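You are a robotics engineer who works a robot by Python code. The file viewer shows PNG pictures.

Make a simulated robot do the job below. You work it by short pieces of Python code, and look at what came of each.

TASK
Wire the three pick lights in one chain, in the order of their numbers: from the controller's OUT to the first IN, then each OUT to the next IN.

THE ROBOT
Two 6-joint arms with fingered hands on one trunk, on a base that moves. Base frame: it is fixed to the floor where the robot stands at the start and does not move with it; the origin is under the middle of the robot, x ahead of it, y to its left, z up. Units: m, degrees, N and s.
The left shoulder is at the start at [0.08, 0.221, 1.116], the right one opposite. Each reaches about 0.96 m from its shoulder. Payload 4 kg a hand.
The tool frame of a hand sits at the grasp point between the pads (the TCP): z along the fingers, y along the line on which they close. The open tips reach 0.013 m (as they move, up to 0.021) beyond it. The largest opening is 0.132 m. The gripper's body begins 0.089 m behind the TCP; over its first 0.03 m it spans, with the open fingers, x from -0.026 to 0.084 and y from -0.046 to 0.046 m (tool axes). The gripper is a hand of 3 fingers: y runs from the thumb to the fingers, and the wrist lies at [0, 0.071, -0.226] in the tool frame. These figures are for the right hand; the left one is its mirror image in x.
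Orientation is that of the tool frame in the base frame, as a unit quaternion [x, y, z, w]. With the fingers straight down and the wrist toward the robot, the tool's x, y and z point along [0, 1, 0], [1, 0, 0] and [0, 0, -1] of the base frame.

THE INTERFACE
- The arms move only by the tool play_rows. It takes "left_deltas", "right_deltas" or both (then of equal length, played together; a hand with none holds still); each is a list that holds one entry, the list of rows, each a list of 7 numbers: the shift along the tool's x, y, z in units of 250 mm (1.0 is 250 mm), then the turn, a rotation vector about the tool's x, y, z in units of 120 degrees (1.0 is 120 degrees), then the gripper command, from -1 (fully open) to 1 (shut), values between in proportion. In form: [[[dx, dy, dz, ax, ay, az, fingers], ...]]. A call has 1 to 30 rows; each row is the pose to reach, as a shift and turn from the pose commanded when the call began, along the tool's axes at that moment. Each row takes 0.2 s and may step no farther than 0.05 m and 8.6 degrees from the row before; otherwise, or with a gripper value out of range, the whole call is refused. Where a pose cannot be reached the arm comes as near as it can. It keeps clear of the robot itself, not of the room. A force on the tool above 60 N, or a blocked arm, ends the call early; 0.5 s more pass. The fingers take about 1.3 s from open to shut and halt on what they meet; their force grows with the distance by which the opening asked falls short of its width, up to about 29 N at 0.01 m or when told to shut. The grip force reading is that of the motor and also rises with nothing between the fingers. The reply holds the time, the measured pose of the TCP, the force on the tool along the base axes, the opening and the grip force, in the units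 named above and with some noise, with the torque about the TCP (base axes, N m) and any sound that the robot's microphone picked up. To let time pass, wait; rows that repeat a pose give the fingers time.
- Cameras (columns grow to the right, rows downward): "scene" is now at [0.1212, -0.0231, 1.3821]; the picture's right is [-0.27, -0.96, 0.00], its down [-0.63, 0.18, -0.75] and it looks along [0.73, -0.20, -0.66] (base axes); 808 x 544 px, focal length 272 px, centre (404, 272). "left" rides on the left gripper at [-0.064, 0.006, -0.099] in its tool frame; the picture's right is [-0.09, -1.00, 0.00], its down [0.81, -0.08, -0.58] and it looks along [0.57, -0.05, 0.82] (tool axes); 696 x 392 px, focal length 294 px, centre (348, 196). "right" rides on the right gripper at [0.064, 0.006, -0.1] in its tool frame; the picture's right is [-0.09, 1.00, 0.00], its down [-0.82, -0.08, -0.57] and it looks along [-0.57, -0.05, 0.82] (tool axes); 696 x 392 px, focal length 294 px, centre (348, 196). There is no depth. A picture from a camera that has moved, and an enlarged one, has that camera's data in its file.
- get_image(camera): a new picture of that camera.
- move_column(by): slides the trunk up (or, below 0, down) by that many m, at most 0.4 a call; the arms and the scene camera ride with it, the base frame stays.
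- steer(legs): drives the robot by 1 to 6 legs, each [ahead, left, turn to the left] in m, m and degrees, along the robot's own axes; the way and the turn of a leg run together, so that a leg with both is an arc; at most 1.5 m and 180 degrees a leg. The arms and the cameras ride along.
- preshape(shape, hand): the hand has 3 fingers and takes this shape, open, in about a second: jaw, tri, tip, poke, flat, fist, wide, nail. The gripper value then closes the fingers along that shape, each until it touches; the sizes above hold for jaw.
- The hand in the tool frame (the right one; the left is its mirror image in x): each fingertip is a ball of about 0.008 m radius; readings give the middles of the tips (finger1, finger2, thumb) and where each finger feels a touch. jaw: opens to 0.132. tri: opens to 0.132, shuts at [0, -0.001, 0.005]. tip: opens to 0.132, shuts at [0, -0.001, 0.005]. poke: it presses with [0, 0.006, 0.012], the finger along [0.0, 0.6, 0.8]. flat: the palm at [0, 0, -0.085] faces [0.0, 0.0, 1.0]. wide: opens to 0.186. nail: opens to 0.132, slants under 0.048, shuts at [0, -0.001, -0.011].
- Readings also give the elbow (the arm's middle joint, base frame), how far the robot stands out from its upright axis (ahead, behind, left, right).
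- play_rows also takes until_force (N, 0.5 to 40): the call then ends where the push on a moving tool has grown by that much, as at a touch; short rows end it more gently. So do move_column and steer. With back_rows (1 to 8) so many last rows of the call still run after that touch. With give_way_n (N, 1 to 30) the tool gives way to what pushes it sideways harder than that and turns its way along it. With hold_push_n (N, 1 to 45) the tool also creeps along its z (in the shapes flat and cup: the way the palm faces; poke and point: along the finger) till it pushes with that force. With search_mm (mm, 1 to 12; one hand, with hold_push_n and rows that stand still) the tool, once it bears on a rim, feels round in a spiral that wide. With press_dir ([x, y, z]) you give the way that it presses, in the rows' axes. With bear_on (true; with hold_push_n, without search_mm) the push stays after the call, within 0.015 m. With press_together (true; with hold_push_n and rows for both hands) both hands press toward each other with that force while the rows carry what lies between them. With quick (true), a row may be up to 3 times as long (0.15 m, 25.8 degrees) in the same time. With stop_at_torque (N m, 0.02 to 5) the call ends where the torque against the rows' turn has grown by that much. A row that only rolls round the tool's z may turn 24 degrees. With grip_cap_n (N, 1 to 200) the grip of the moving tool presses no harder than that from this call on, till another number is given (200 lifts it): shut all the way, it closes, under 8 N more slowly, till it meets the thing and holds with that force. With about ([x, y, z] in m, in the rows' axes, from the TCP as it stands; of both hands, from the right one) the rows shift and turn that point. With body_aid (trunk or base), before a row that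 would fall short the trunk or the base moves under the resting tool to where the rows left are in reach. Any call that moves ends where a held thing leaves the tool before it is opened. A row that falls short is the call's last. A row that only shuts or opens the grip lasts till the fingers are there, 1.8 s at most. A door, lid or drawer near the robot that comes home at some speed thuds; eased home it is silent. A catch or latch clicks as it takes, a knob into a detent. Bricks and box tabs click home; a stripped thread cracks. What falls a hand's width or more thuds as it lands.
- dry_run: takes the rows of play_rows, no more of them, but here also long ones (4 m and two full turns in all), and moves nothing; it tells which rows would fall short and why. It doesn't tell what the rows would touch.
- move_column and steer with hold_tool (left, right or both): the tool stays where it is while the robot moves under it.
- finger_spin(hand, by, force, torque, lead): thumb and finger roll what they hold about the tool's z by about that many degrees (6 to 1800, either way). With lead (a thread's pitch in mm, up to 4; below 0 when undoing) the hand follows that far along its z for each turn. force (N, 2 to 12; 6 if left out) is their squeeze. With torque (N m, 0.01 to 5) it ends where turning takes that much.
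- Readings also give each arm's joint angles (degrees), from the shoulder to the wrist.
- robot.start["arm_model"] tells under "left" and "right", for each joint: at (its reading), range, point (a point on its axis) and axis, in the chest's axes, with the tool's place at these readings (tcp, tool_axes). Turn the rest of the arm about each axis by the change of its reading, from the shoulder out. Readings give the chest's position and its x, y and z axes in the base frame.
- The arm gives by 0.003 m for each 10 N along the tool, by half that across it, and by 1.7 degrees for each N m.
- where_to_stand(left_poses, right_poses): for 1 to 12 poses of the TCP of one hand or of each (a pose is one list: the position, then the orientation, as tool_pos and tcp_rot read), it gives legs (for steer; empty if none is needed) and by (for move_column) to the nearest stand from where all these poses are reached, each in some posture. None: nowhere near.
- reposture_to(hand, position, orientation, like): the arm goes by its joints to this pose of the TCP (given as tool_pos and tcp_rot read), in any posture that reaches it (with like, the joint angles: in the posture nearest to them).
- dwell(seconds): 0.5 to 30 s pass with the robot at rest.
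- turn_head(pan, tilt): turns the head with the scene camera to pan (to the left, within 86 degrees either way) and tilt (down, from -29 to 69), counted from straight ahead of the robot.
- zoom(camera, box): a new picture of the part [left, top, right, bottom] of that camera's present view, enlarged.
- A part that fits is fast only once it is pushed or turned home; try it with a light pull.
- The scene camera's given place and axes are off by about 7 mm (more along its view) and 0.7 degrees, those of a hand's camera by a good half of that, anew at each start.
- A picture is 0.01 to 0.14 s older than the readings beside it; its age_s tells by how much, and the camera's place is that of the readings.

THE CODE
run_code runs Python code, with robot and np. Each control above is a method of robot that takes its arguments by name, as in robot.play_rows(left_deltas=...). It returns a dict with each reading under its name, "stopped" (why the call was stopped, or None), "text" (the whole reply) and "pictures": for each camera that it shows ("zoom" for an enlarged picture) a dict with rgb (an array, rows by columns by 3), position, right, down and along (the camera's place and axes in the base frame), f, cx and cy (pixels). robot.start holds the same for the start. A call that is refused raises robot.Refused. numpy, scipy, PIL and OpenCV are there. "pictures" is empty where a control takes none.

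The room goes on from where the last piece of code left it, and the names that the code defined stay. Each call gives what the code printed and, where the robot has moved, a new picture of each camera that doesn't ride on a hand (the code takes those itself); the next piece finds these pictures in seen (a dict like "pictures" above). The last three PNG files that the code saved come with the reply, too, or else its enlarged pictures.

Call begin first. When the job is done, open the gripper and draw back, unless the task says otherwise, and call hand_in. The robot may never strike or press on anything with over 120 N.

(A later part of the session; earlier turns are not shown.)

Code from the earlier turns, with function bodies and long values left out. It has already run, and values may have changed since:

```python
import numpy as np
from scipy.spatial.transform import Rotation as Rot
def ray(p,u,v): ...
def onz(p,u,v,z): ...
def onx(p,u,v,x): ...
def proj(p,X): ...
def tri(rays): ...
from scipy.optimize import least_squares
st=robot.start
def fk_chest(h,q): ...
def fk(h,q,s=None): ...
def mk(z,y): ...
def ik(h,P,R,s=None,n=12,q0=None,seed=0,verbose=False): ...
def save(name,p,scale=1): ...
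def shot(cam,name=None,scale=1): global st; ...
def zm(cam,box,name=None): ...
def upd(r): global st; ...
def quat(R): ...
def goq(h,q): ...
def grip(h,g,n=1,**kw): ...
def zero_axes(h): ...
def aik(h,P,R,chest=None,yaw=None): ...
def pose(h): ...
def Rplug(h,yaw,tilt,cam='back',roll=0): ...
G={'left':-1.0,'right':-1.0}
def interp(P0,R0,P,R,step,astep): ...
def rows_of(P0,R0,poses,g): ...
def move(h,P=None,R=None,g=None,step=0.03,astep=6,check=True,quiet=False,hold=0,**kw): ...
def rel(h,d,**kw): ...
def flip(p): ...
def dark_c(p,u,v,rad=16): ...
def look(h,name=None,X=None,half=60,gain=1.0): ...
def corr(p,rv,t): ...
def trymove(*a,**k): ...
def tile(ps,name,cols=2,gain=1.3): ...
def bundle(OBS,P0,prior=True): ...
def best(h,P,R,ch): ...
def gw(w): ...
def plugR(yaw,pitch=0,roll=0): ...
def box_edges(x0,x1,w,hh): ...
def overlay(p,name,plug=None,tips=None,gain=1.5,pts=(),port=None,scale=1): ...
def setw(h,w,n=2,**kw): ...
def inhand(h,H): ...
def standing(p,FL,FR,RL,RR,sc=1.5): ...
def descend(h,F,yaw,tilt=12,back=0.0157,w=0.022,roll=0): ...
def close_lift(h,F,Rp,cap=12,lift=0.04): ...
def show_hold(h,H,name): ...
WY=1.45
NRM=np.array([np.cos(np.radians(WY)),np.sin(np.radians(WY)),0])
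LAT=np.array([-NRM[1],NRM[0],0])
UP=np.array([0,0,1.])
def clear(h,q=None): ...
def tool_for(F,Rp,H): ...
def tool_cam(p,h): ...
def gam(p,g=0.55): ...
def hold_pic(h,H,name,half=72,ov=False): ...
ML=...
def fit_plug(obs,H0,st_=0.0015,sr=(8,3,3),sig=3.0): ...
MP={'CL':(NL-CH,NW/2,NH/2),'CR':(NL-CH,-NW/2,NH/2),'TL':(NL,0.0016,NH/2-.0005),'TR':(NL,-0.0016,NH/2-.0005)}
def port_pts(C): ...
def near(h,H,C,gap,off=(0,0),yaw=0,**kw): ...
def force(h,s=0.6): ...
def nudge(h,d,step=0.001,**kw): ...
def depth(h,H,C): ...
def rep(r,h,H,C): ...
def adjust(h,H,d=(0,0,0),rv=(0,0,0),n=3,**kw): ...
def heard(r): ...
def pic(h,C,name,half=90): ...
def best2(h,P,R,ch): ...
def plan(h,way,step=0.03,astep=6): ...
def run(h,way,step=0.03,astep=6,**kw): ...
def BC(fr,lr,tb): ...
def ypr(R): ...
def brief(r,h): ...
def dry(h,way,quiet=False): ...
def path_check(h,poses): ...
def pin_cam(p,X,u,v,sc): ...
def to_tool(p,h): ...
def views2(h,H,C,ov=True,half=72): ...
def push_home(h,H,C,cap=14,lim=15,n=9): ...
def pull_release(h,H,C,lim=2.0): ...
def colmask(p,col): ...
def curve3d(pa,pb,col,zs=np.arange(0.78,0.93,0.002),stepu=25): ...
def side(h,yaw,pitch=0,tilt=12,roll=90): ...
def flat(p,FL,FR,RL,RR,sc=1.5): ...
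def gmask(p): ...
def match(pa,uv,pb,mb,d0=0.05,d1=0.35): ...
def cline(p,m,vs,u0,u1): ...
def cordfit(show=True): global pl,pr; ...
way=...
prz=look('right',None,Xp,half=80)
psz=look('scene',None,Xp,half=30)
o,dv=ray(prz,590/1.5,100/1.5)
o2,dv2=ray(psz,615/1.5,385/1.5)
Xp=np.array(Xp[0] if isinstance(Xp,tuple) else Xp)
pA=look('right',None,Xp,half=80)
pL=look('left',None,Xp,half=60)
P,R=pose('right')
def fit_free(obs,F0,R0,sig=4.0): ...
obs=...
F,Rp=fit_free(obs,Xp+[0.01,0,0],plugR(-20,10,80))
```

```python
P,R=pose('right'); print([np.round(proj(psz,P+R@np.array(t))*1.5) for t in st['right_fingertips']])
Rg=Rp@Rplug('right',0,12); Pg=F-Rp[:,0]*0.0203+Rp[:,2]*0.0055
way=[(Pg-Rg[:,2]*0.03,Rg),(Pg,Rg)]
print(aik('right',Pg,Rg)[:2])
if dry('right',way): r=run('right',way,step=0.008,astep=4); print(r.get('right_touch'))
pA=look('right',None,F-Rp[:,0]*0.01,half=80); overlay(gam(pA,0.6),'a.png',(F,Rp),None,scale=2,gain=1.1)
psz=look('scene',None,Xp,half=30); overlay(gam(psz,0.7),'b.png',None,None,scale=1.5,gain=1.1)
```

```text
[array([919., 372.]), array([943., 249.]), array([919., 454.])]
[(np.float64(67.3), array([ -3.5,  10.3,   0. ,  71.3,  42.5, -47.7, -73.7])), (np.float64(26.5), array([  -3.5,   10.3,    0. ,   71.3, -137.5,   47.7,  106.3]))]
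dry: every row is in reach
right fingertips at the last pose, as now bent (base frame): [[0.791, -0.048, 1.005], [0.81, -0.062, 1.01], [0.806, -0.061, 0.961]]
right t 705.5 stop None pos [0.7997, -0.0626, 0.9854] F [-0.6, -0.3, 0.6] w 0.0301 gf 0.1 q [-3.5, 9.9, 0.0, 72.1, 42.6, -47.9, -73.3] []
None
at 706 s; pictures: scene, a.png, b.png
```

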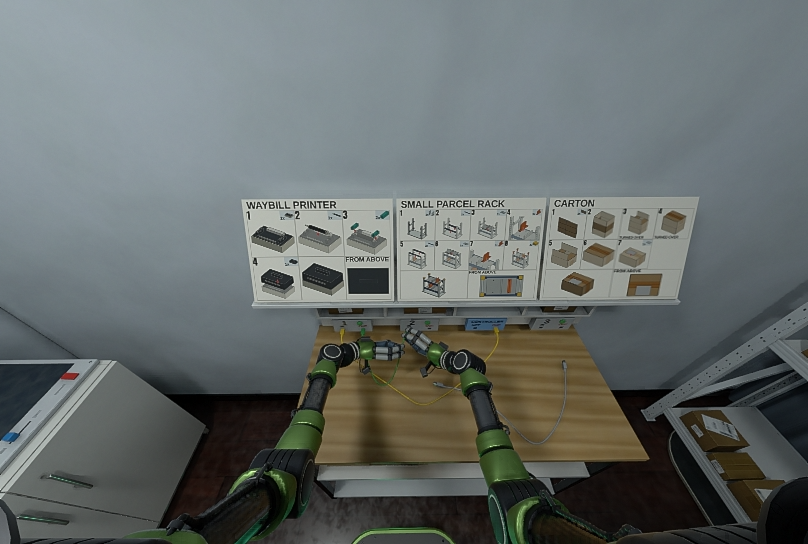

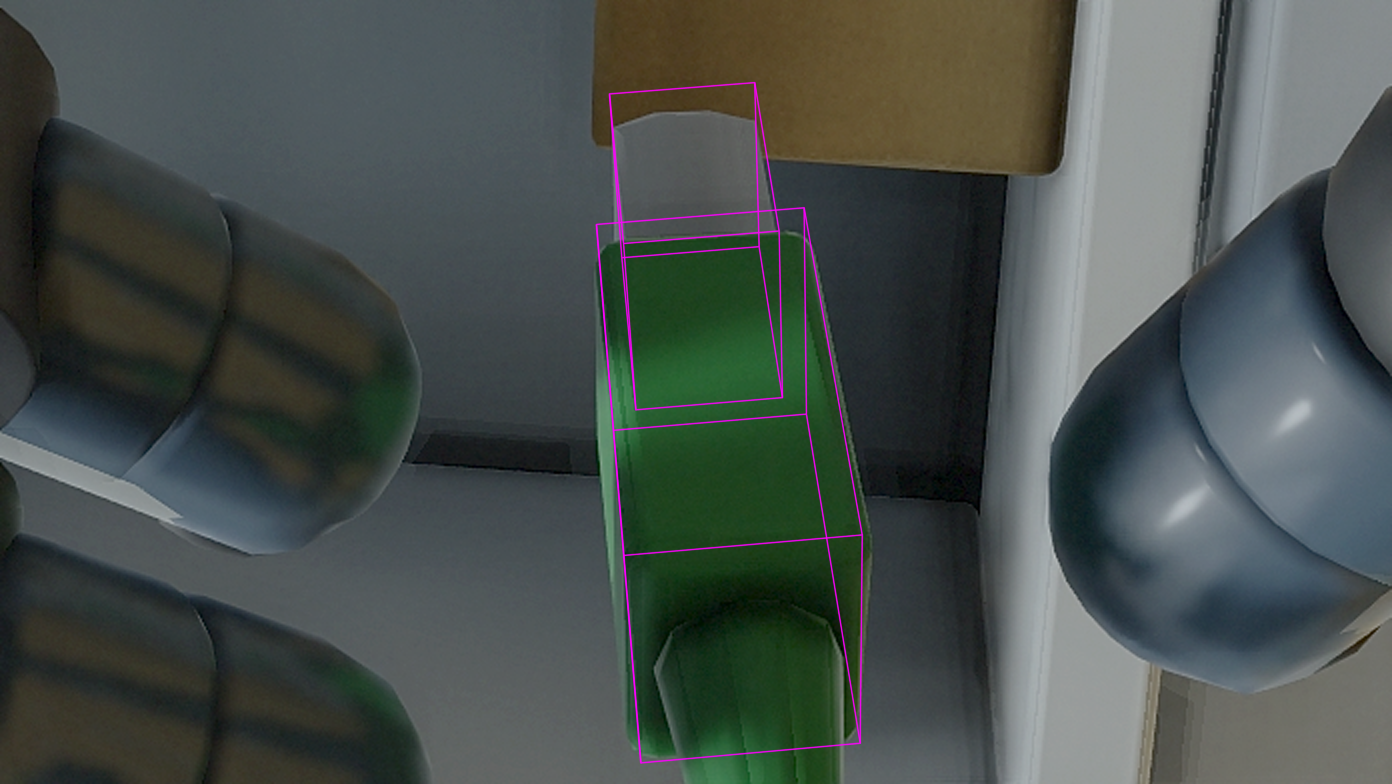

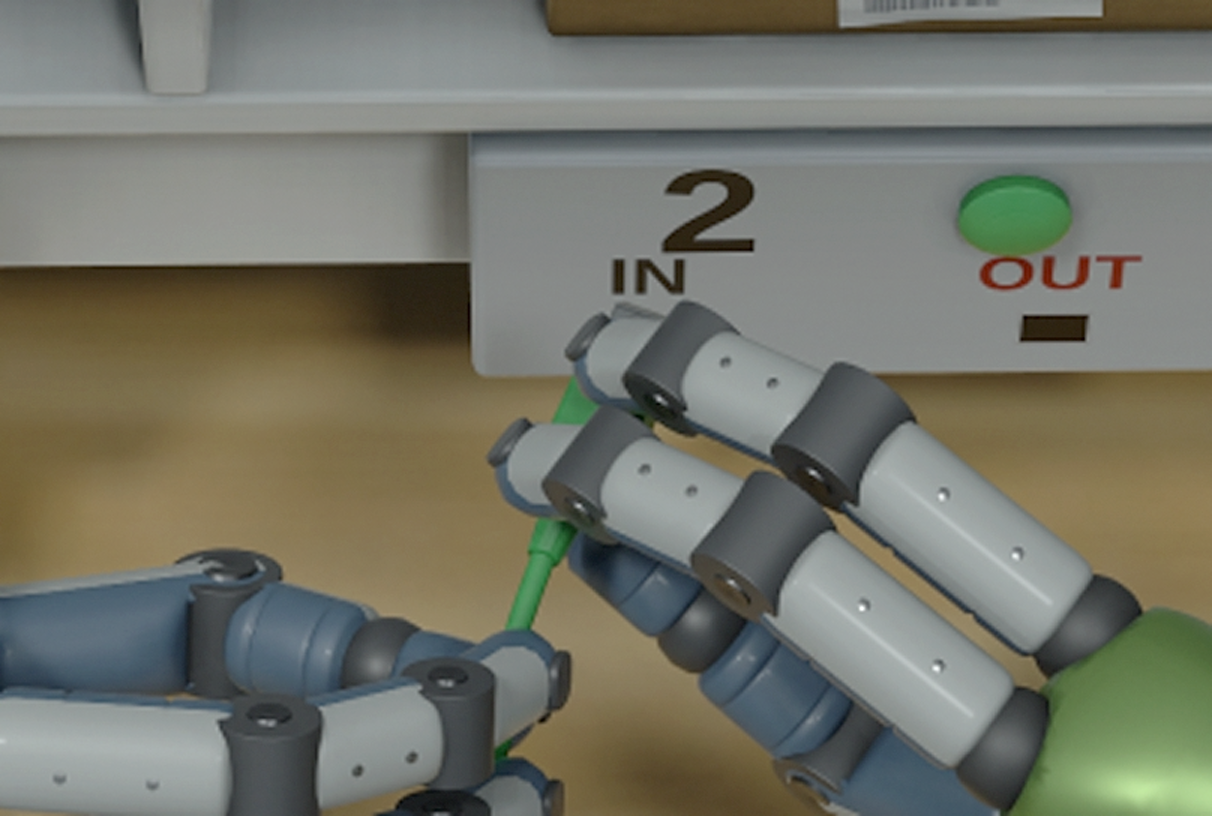

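```python
F=F-Rp[:,0]*0.001
r=setw('right',0.016,2)
G['right']=1.0; r=grip('right',1.0,3,grip_cap_n=12); brief(r,'right'); print(r['right_fingertips'],r.get('right_touch'))
P,R=pose('right'); H=(R.T@(F-P),R.T@Rp)
r=setw('left',0.03,3); print(r.get('right_touch'))
q=hold_pic('right',H,'a.png',ov=True)
pl=look('left','l.png',gain=1.4)
psz=look('scene',None,Xp,half=30); overlay(gam(psz,0.7),'b.png',None,None,scale=1.5,gain=1.1)
```

```text
right t 708.8 stop None pos [0.7997, -0.0625, 0.9853] F [-0.1, 0.3, 0.0] w 0.0064 gf 12.3 q [-3.5, 9.9, 0.0, 72.1, 42.6, -47.9, -73.3] []
[[0.0119, 0.0103, 0.0047], [-0.012, 0.0125, 0.005], [-0.0002, -0.0111, 0.0035]] [[0.011, 0.0036, 0.0058], [-0.0107, 0.0056, 0.0054], [-0.0003, -0.0051, 0.0047]]
[[0.0111, 0.0046, 0.0063], [-0.0111, 0.0064, 0.0056], [-0.0006, -0.0044, 0.0034]]
at 712 s; pictures: scene, a.png, l.png, b.png
```

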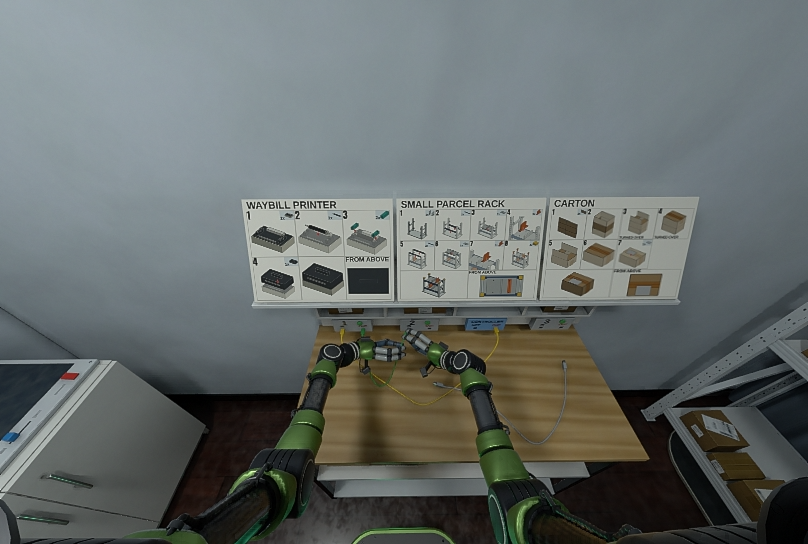

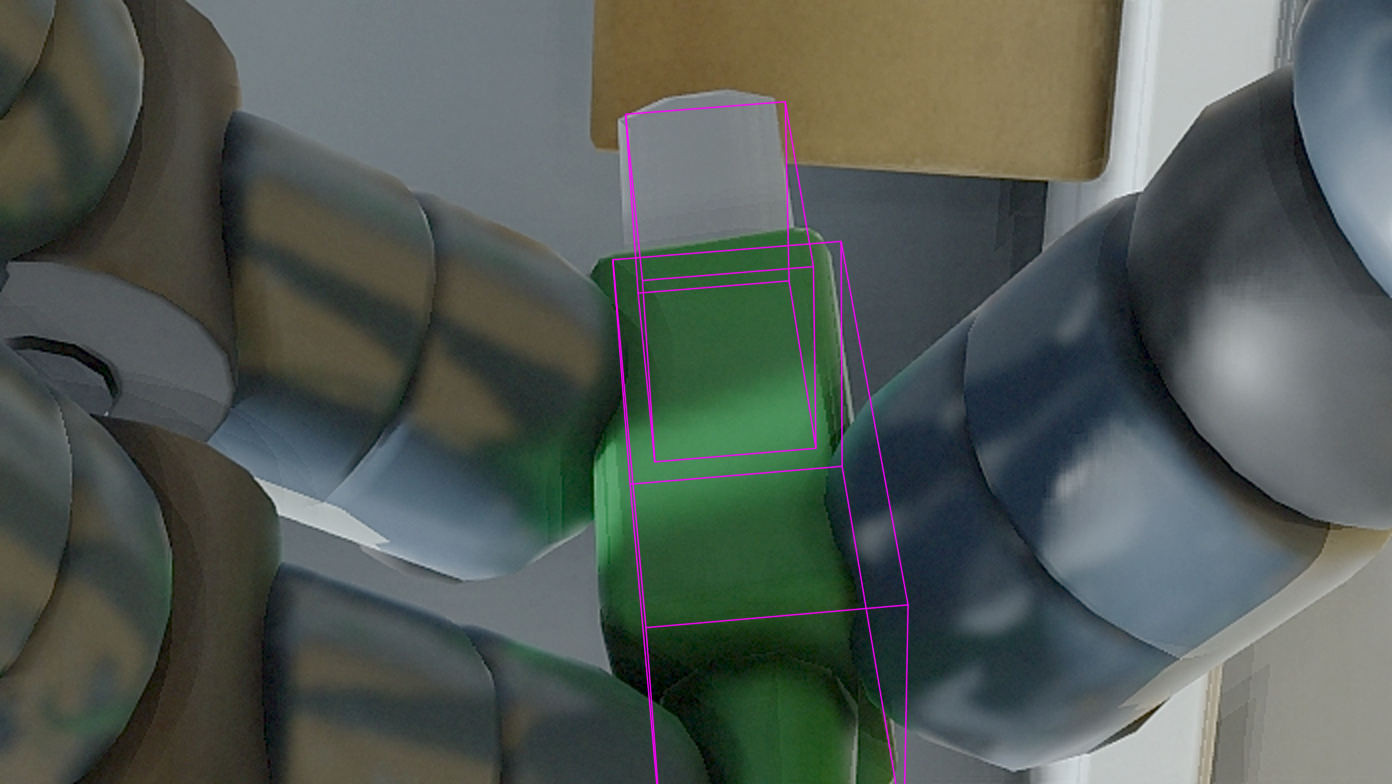

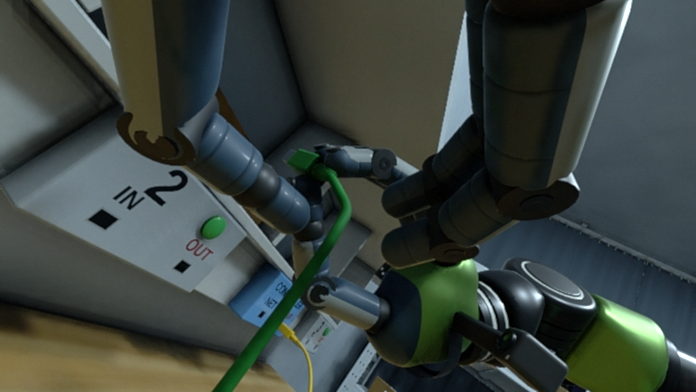

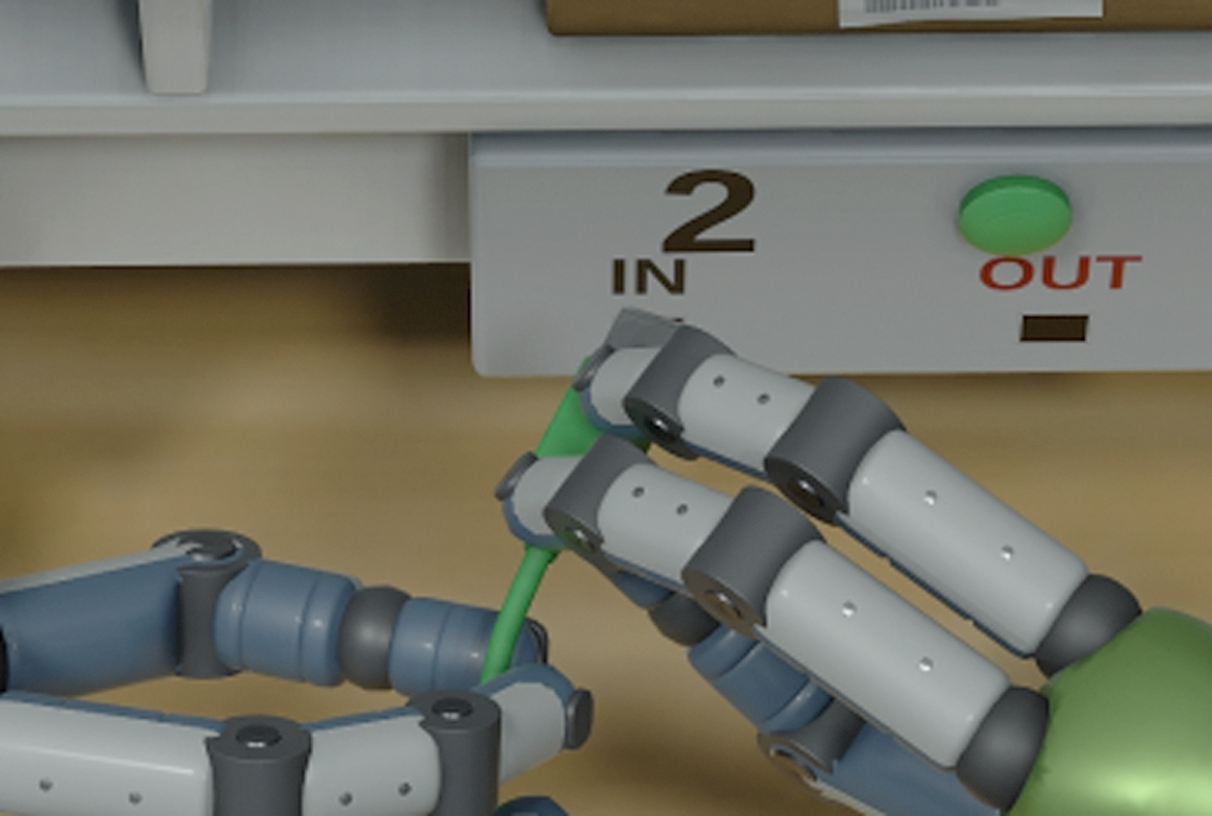

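```python
setw('left',0.065,3)
PL,RL=pose('left')
move('left',PL-RL[:,2]*0.07-RL[:,1]*0.004,RL,step=0.01)
pl=look('left','l.png',gain=1.4)
way=[(np.array([0.74,0.10,1.01]),side('left',-10,10,10))]
if dry('left',way): r=run('left',way,step=0.015,astep=5)
Fi,Ri=inhand('right',H)
pL=look('left',None,Fi,half=50); overlay(gam(pL,0.5),'b.png',(Fi,Ri),None,scale=2,gain=1.1)
q=hold_pic('right',H,'a.png',ov=False,half=80); print(st.get('right_touch'))
```

```text
left t 714.8 stop None pos [0.763, 0.0308, 0.9726] F [-0.4, -1.0, 0.1] w 0.0647 gf 0.0 q [7.8, 18.2, 0.0, 56.8, 69.3, -53.7, -157.7] []
dry: every row is in reach
left fingertips at the last pose, as now bent (base frame): [[0.719, 0.096, 1.048], [0.743, 0.098, 1.051], [0.746, 0.096, 0.97]]
left t 717.3 stop None pos [0.7383, 0.1011, 1.0094] F [-0.2, -1.0, -0.2] w 0.0647 gf 0.1 q [15.9, 29.3, 0.0, 46.0, 51.6, -88.2, -119.8] []
[[0.0105, 0.0044, 0.0056], [-0.0105, 0.0066, 0.0056], [0.0002, -0.0049, 0.0045]]
at 717 s; pictures: scene, l.png, b.png, a.png
```

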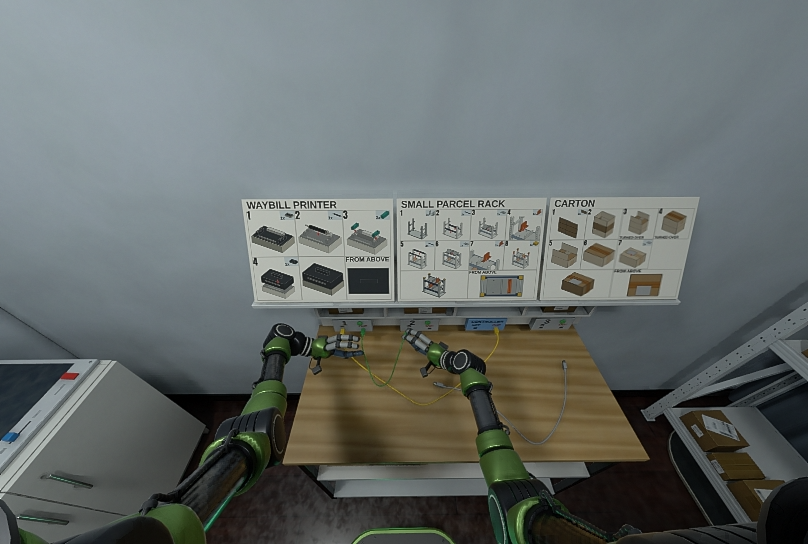

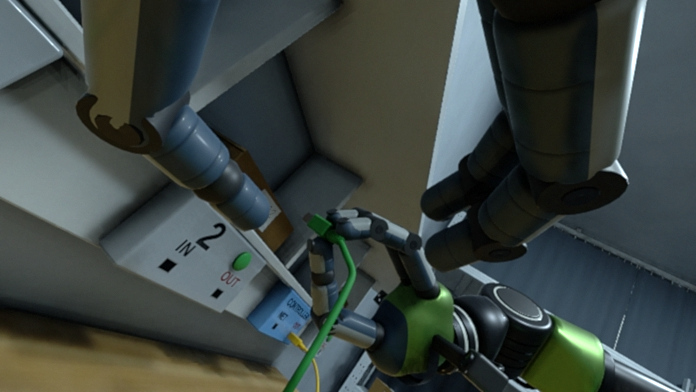

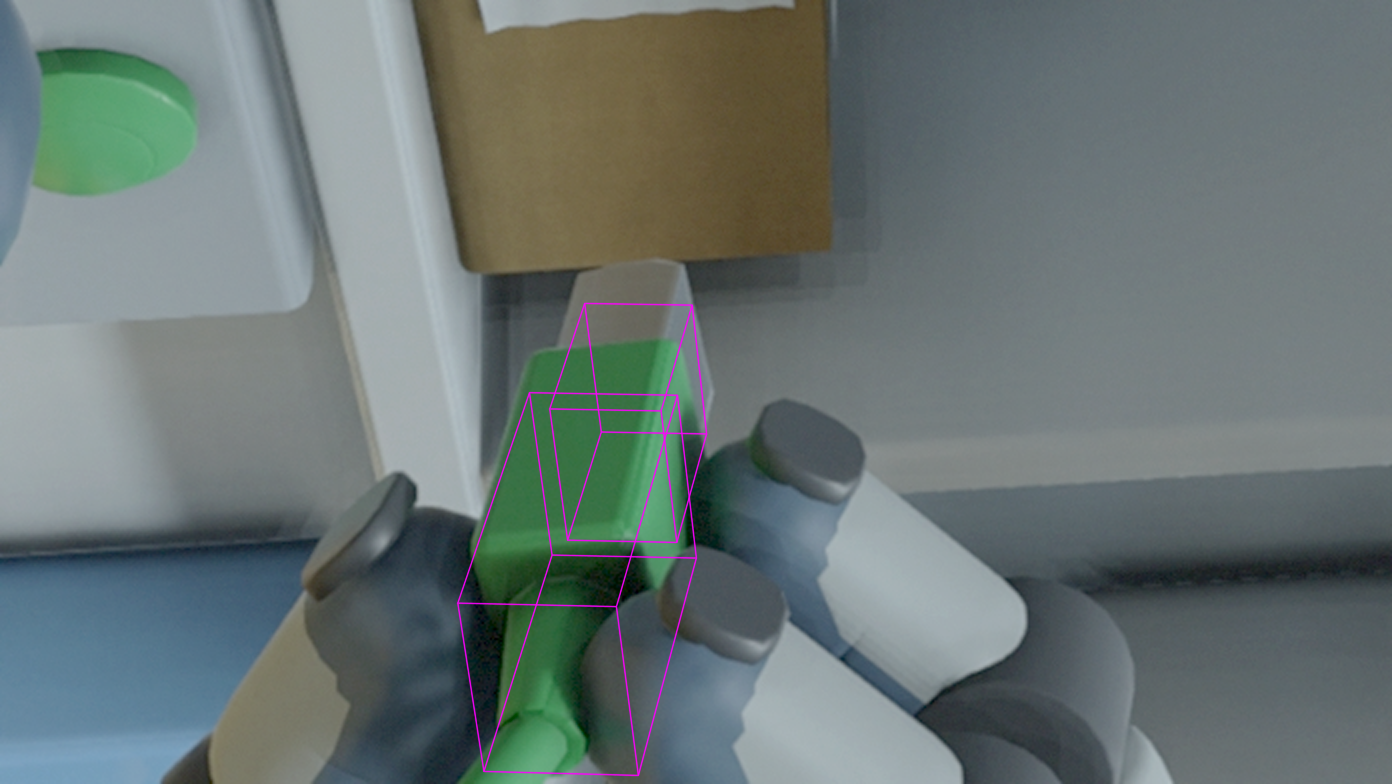

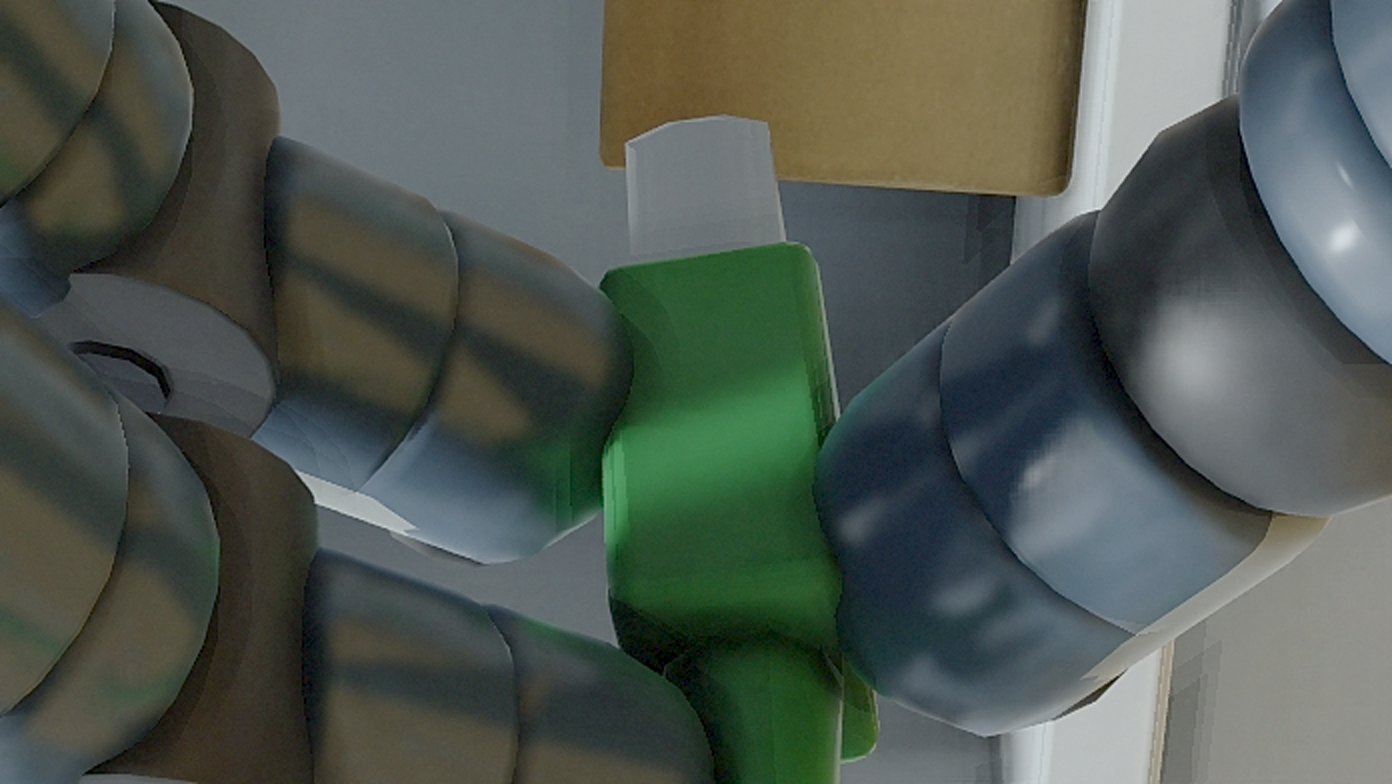

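```python
obs=[(q,2,1,[('CL',626,145),('CR',768,122),('bFLT',606,273),('bFRT',808,246),('bRLT',612,600),('bRRB',872,750)]),
     (to_tool(pL,'right'),2,40,[('bFLB',672,342),('bFRB',533,352),('bRLB',628,533),('bRRB',475,545),('CLB',684,265),('CRB',579,273),('CL',713,392),('boot',535,752)])]
H0=H; H=fit_free(obs,H[0],H[1]); print(H0[0],H[0],np.degrees(Rot.from_matrix(H0[1].T@H[1]).as_rotvec()))
overlay(gam(q),'a.png',H,None,scale=2,gain=1.2)
C2I=np.array([0.901,-0.0675,0.8945]); C2O=np.array([0.903,-0.1475,0.8945]); C3I=np.array([0.913,-0.587,0.8945])
Pt,Rt=tool_for(C2I,plugR(WY,0,90),H); print(Pt,np.round(Rt,2))
for cz in (1.30,1.34,1.38): print(cz,[best2('right',Pt,Rt,(0.175,by,cz)) for by in (-0.1,-0.055,0.0)])
way=[(np.array([0.66,0.30,1.16]),Rplug('left',0,40,roll=-45))]
setw('left',0.02)
if dry('left',way): r=run('left',way)
```

```text
F [-0.0188  0.0001  0.0103] ypr [-178.2   10.8  173. ] offs [  0.  -0.   4. -49.] res [-2.  0.  2.  2.  3. -3. -9. -3.  8. -1. -3.  5. -2. -2.  2.  1. -7.  2.
  3.  4. -1. -2. -2.  1.  2.  2.  5. -5.]
[-0.0174 -0.      0.0104] [-0.0188  0.0001  0.0103] [-6.591  -1.3573 -2.0786]
[ 0.8808 -0.0745  0.893 ] [[-0.99 -0.03  0.16]
 [ 0.16 -0.12  0.98]
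 [-0.01  0.99  0.12]]
1.3 [38, 35, 31]
1.34 [29, 28, 24]
1.38 [None, None, None]
dry: every row is in reach
left fingertips at the last pose, as now bent (base frame): [[0.653, 0.279, 1.165], [0.672, 0.289, 1.176], [0.662, 0.311, 1.145]]
left t 721.7 stop None pos [0.6604, 0.3, 1.1608] F [-0.1, -0.1, 0.2] w 0.0196 gf 0.0 q [32.4, 6.6, 0.0, 124.4, 14.5, -103.8, -89.2] []
at 722 s; pictures: scene, a.png
```

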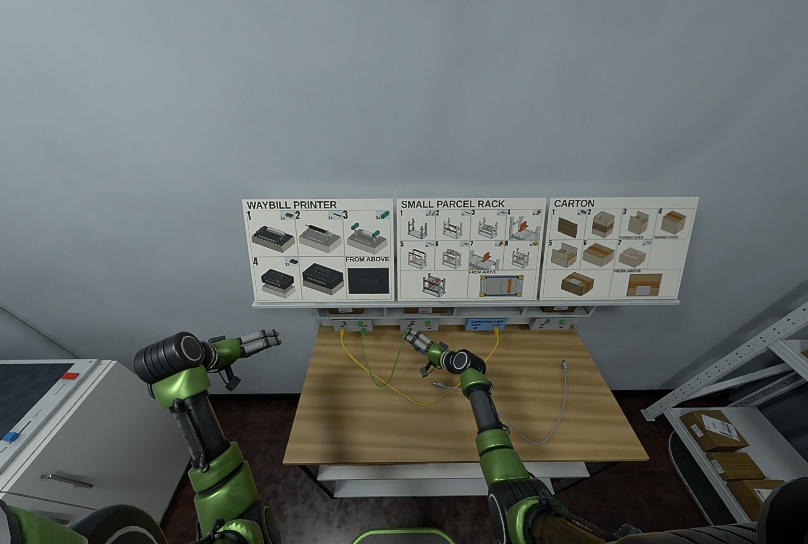

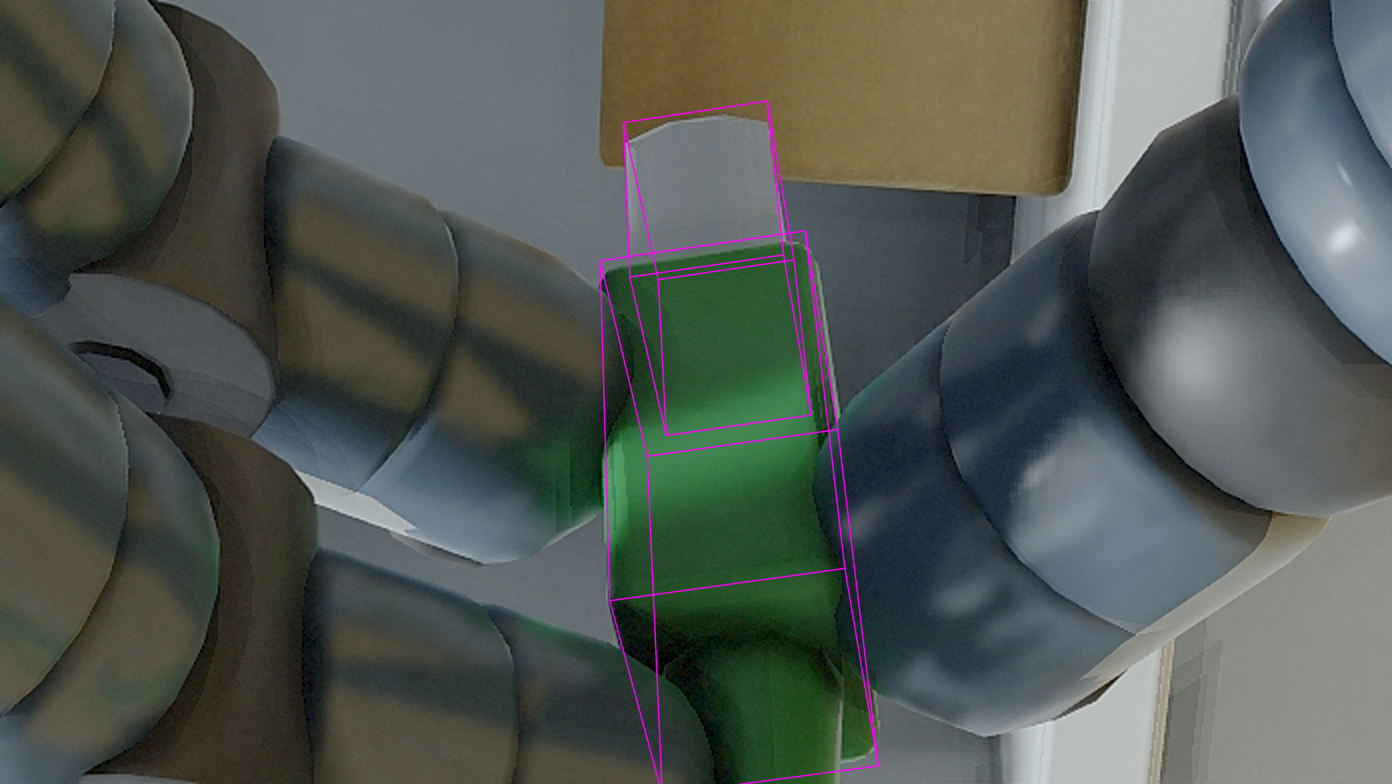

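```python
r=upd(robot.steer(legs=[[0.036,-0.005,0]],hold_tool='right')); print(r['stopped'],r['chest position'],pose('right')[0])
r=upd(robot.move_column(by=-0.12,hold_tool='right')); print(r['stopped'],r['chest position'],pose('right')[0],r['right_joint angles'])
Pt,Rt=tool_for(C2I-NRM*0.05,plugR(WY-6,0,90),H)
way=[(Pt+[0,0,0.065],Rt)]
if dry('right',way): r=run('right',way,step=0.01,astep=4)
r=upd(robot.move_column(by=-0.065)); print(r['stopped'],r['chest position'],pose('right')[0],r['right_joint angles'],r.get('right_touch'))
print(clear('right'))
p=look('scene','s.png',np.array([0.80,-0.1,0.85]),half=130)
pr=look('right','r.png',gain=1.3)
```

```text
None [0.1745, -0.0572, 1.5055] [ 0.7996 -0.0608  0.9845]
None [0.1743, -0.0576, 1.3888] [ 0.7994 -0.0613  0.9861] [-4.4, 3.1, 0.0, 100.3, 33.1, -64.4, -56.6]
dry: every row is in reach
right fingertips at the last pose, as now bent (base frame): [[0.82, -0.067, 0.967], [0.843, -0.074, 0.969], [0.832, -0.07, 0.946]]
right t 727.8 stop None pos [0.8299, -0.073, 0.9575] F [-0.7, 0.3, -0.1] w 0.0065 gf 12.1 q [3.7, 20.8, 0.0, 67.4, 56.6, -77.7, -85.0] []
None [0.1746, -0.0582, 1.32] [ 0.8302 -0.0727  0.8935] [3.7, 20.8, 0.0, 68.0, 56.3, -78.0, -84.4] [[0.0107, 0.004, 0.006], [-0.0106, 0.0067, 0.0046], [0.0001, -0.0052, 0.0039]]
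{'wrist': [0.767, -0.298, 0.938], 'dx': np.float64(-0.14), 'gap': np.float64(0.1), 'ledge': np.float64(0.142), 'elbow': [0.426, -0.285, 0.983]}
at 729 s; pictures: scene, s.png, r.png
```

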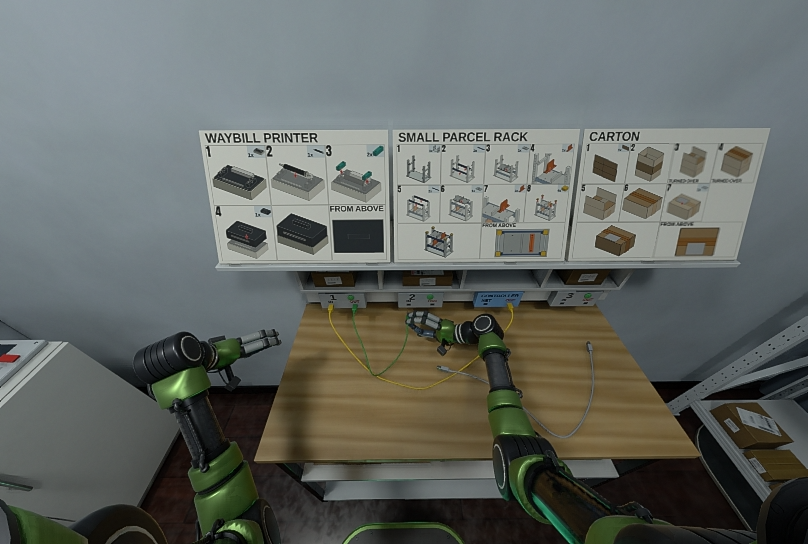

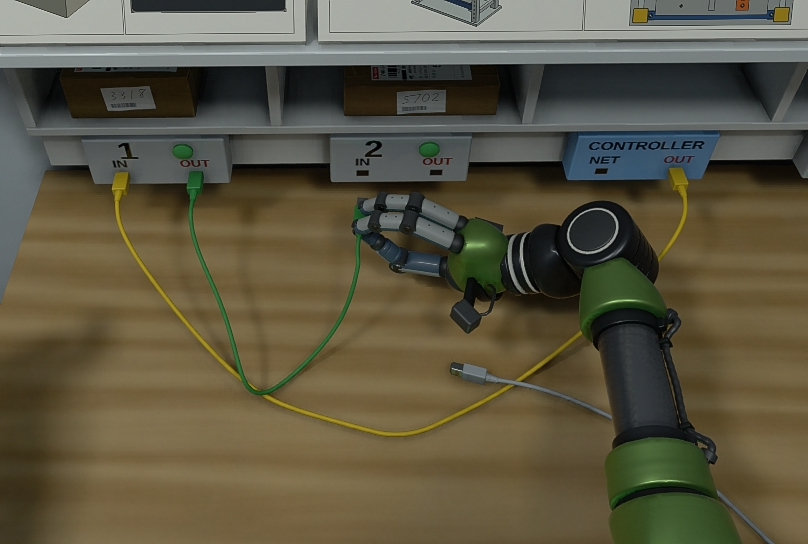

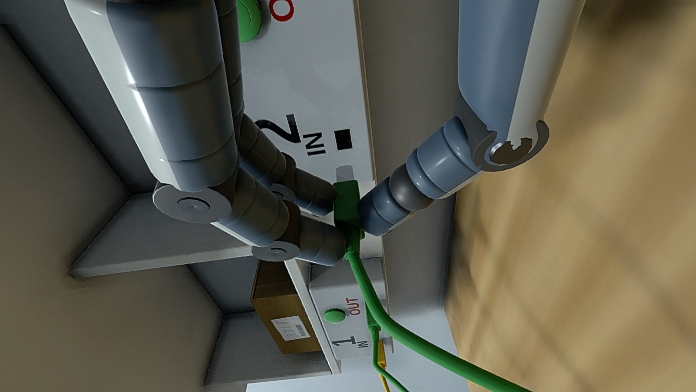

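```python
C=C2I.copy()
p1=look('right',None,C,half=60); overlay(gam(p1,0.7),'c.png',None,None,scale=1.5,gain=1.1,pts=[C])
r=near('right',H,C,0.010); print(clear('right'))
p2=look('right',None,C-NRM*0.010,half=72); overlay(gam(p2,0.6),'a.png',inhand('right',H),None,scale=2,gain=1.1,pts=[C])
ps=look('scene',None,C-NRM*0.02+LAT*0.008,half=30); overlay(ps,'b.png',None,None,scale=1.5)
```

```text
right t 730.5 stop None pos [0.8572, -0.0762, 0.8909] F [0.8, -0.3, 0.8] w 0.0065 gf 11.8 q [4.3, 31.1, 0.0, 51.2, 57.8, -80.0, -93.4] []
{'wrist': [0.817, -0.304, 0.936], 'dx': np.float64(-0.09), 'gap': np.float64(0.045), 'ledge': np.float64(0.142), 'elbow': [0.484, -0.287, 1.019]}
at 733 s; pictures: scene, c.png, a.png, b.png
```

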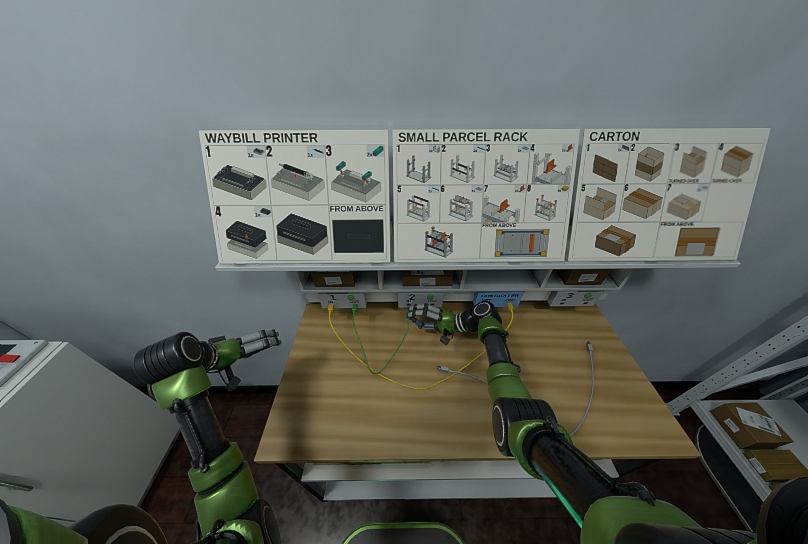

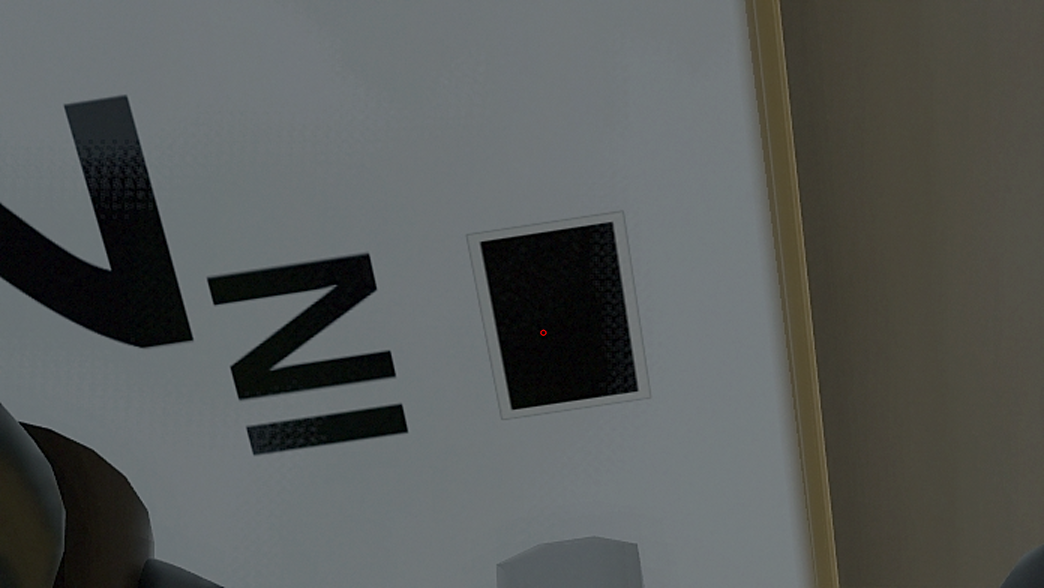

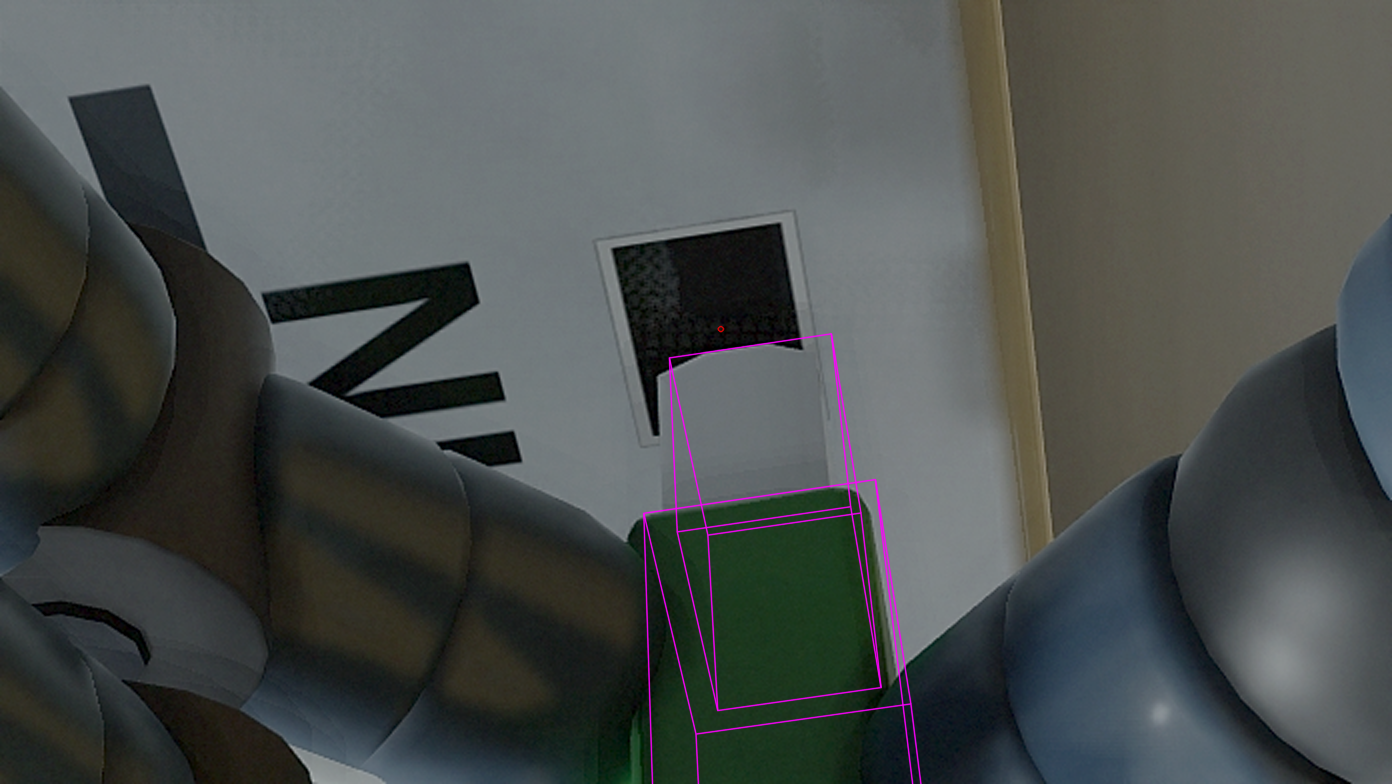

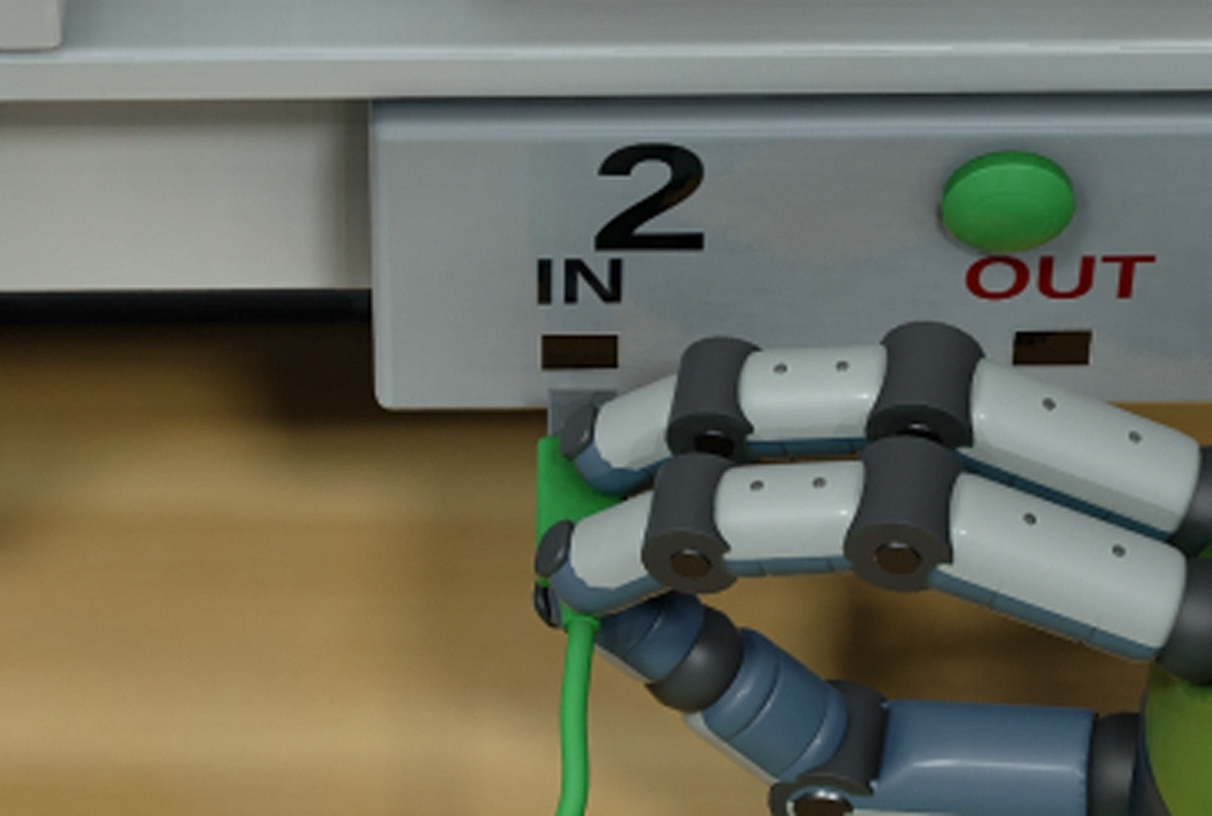

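```python
def onlat(p,u,v,l,sc=2):
    o,d=ray(p,u/sc,v/sc); return np.array(o)+np.array(d)*(l-np.array(o)@LAT)/(np.array(d)@LAT)
def offs(p,H,CL,CR,PT,PB,latoff,sc=2):
    """latoff: nose minus port, to the left (m). Gives the port centre and the shift that centres the nose"""
    P,R=p['tool']; F,Rp=P+R@H[0],R@H[1]; l=(F+Rp@np.array([0.0108,0,0.0059]))@LAT
    a,b=onlat(p,*CL,l,sc),onlat(p,*CR,l,sc); lp=l-latoff-0.00045
    c,d=onlat(p,*PT,lp,sc),onlat(p,*PB,lp,sc)
    n=(a+b)/2; m=(c+d)/2
    print('nose h',round(np.linalg.norm(a-b)*1e3,2),'port h',round(np.linalg.norm(c-d)*1e3,2),'gap to tip',round(((m-n)@NRM-0.002)*1e3,2),'port above nose',round((m-n)[2]*1e3,2),'model err',((n-(F+Rp@np.array([0.0108,0,0.0059])))*1e3).round(1))
    return m+LAT*0.00635,(m-n)@NRM-0.002,(m-n)[2]
Cm,gap,dz=offs(p2,H,(658,376),(803,350),(612,249),(781,223),-0.0007); print(Cm)
print(tri([ray(p1,546.5/1.5,232/1.5),ray(p2,696.5/2,236/2)]))
```

```text
nose h 7.15 port h 8.82 gap to tip 9.15 port above nose 1.31 model err [0.9 0.  1. ]
[ 0.9002 -0.068   0.8947]
(array([ 0.8956, -0.0778,  0.8936]), [0.0007661824472827381, 0.0007661824472828808])
at 733 s; pictures: none, as the robot has not moved
```

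```python
C=Cm.copy()
r=nudge('right',UP*0.0013+LAT*0.0007+NRM*0.0065,step=0.002); force('right')
def chk(C,name='a.png'):
    p2=look('right',None,C-NRM*0.006,half=60); overlay(gam(p2,0.6),name,None,None,scale=2,gain=1.1)
    ps=look('scene',None,C-NRM*0.012+LAT*0.008,half=24); overlay(ps,'b.png',None,None,scale=1.5); return p2,ps
p2,ps=chk(C)
```

```text
at 735 s; pictures: scene, a.png, b.png
```

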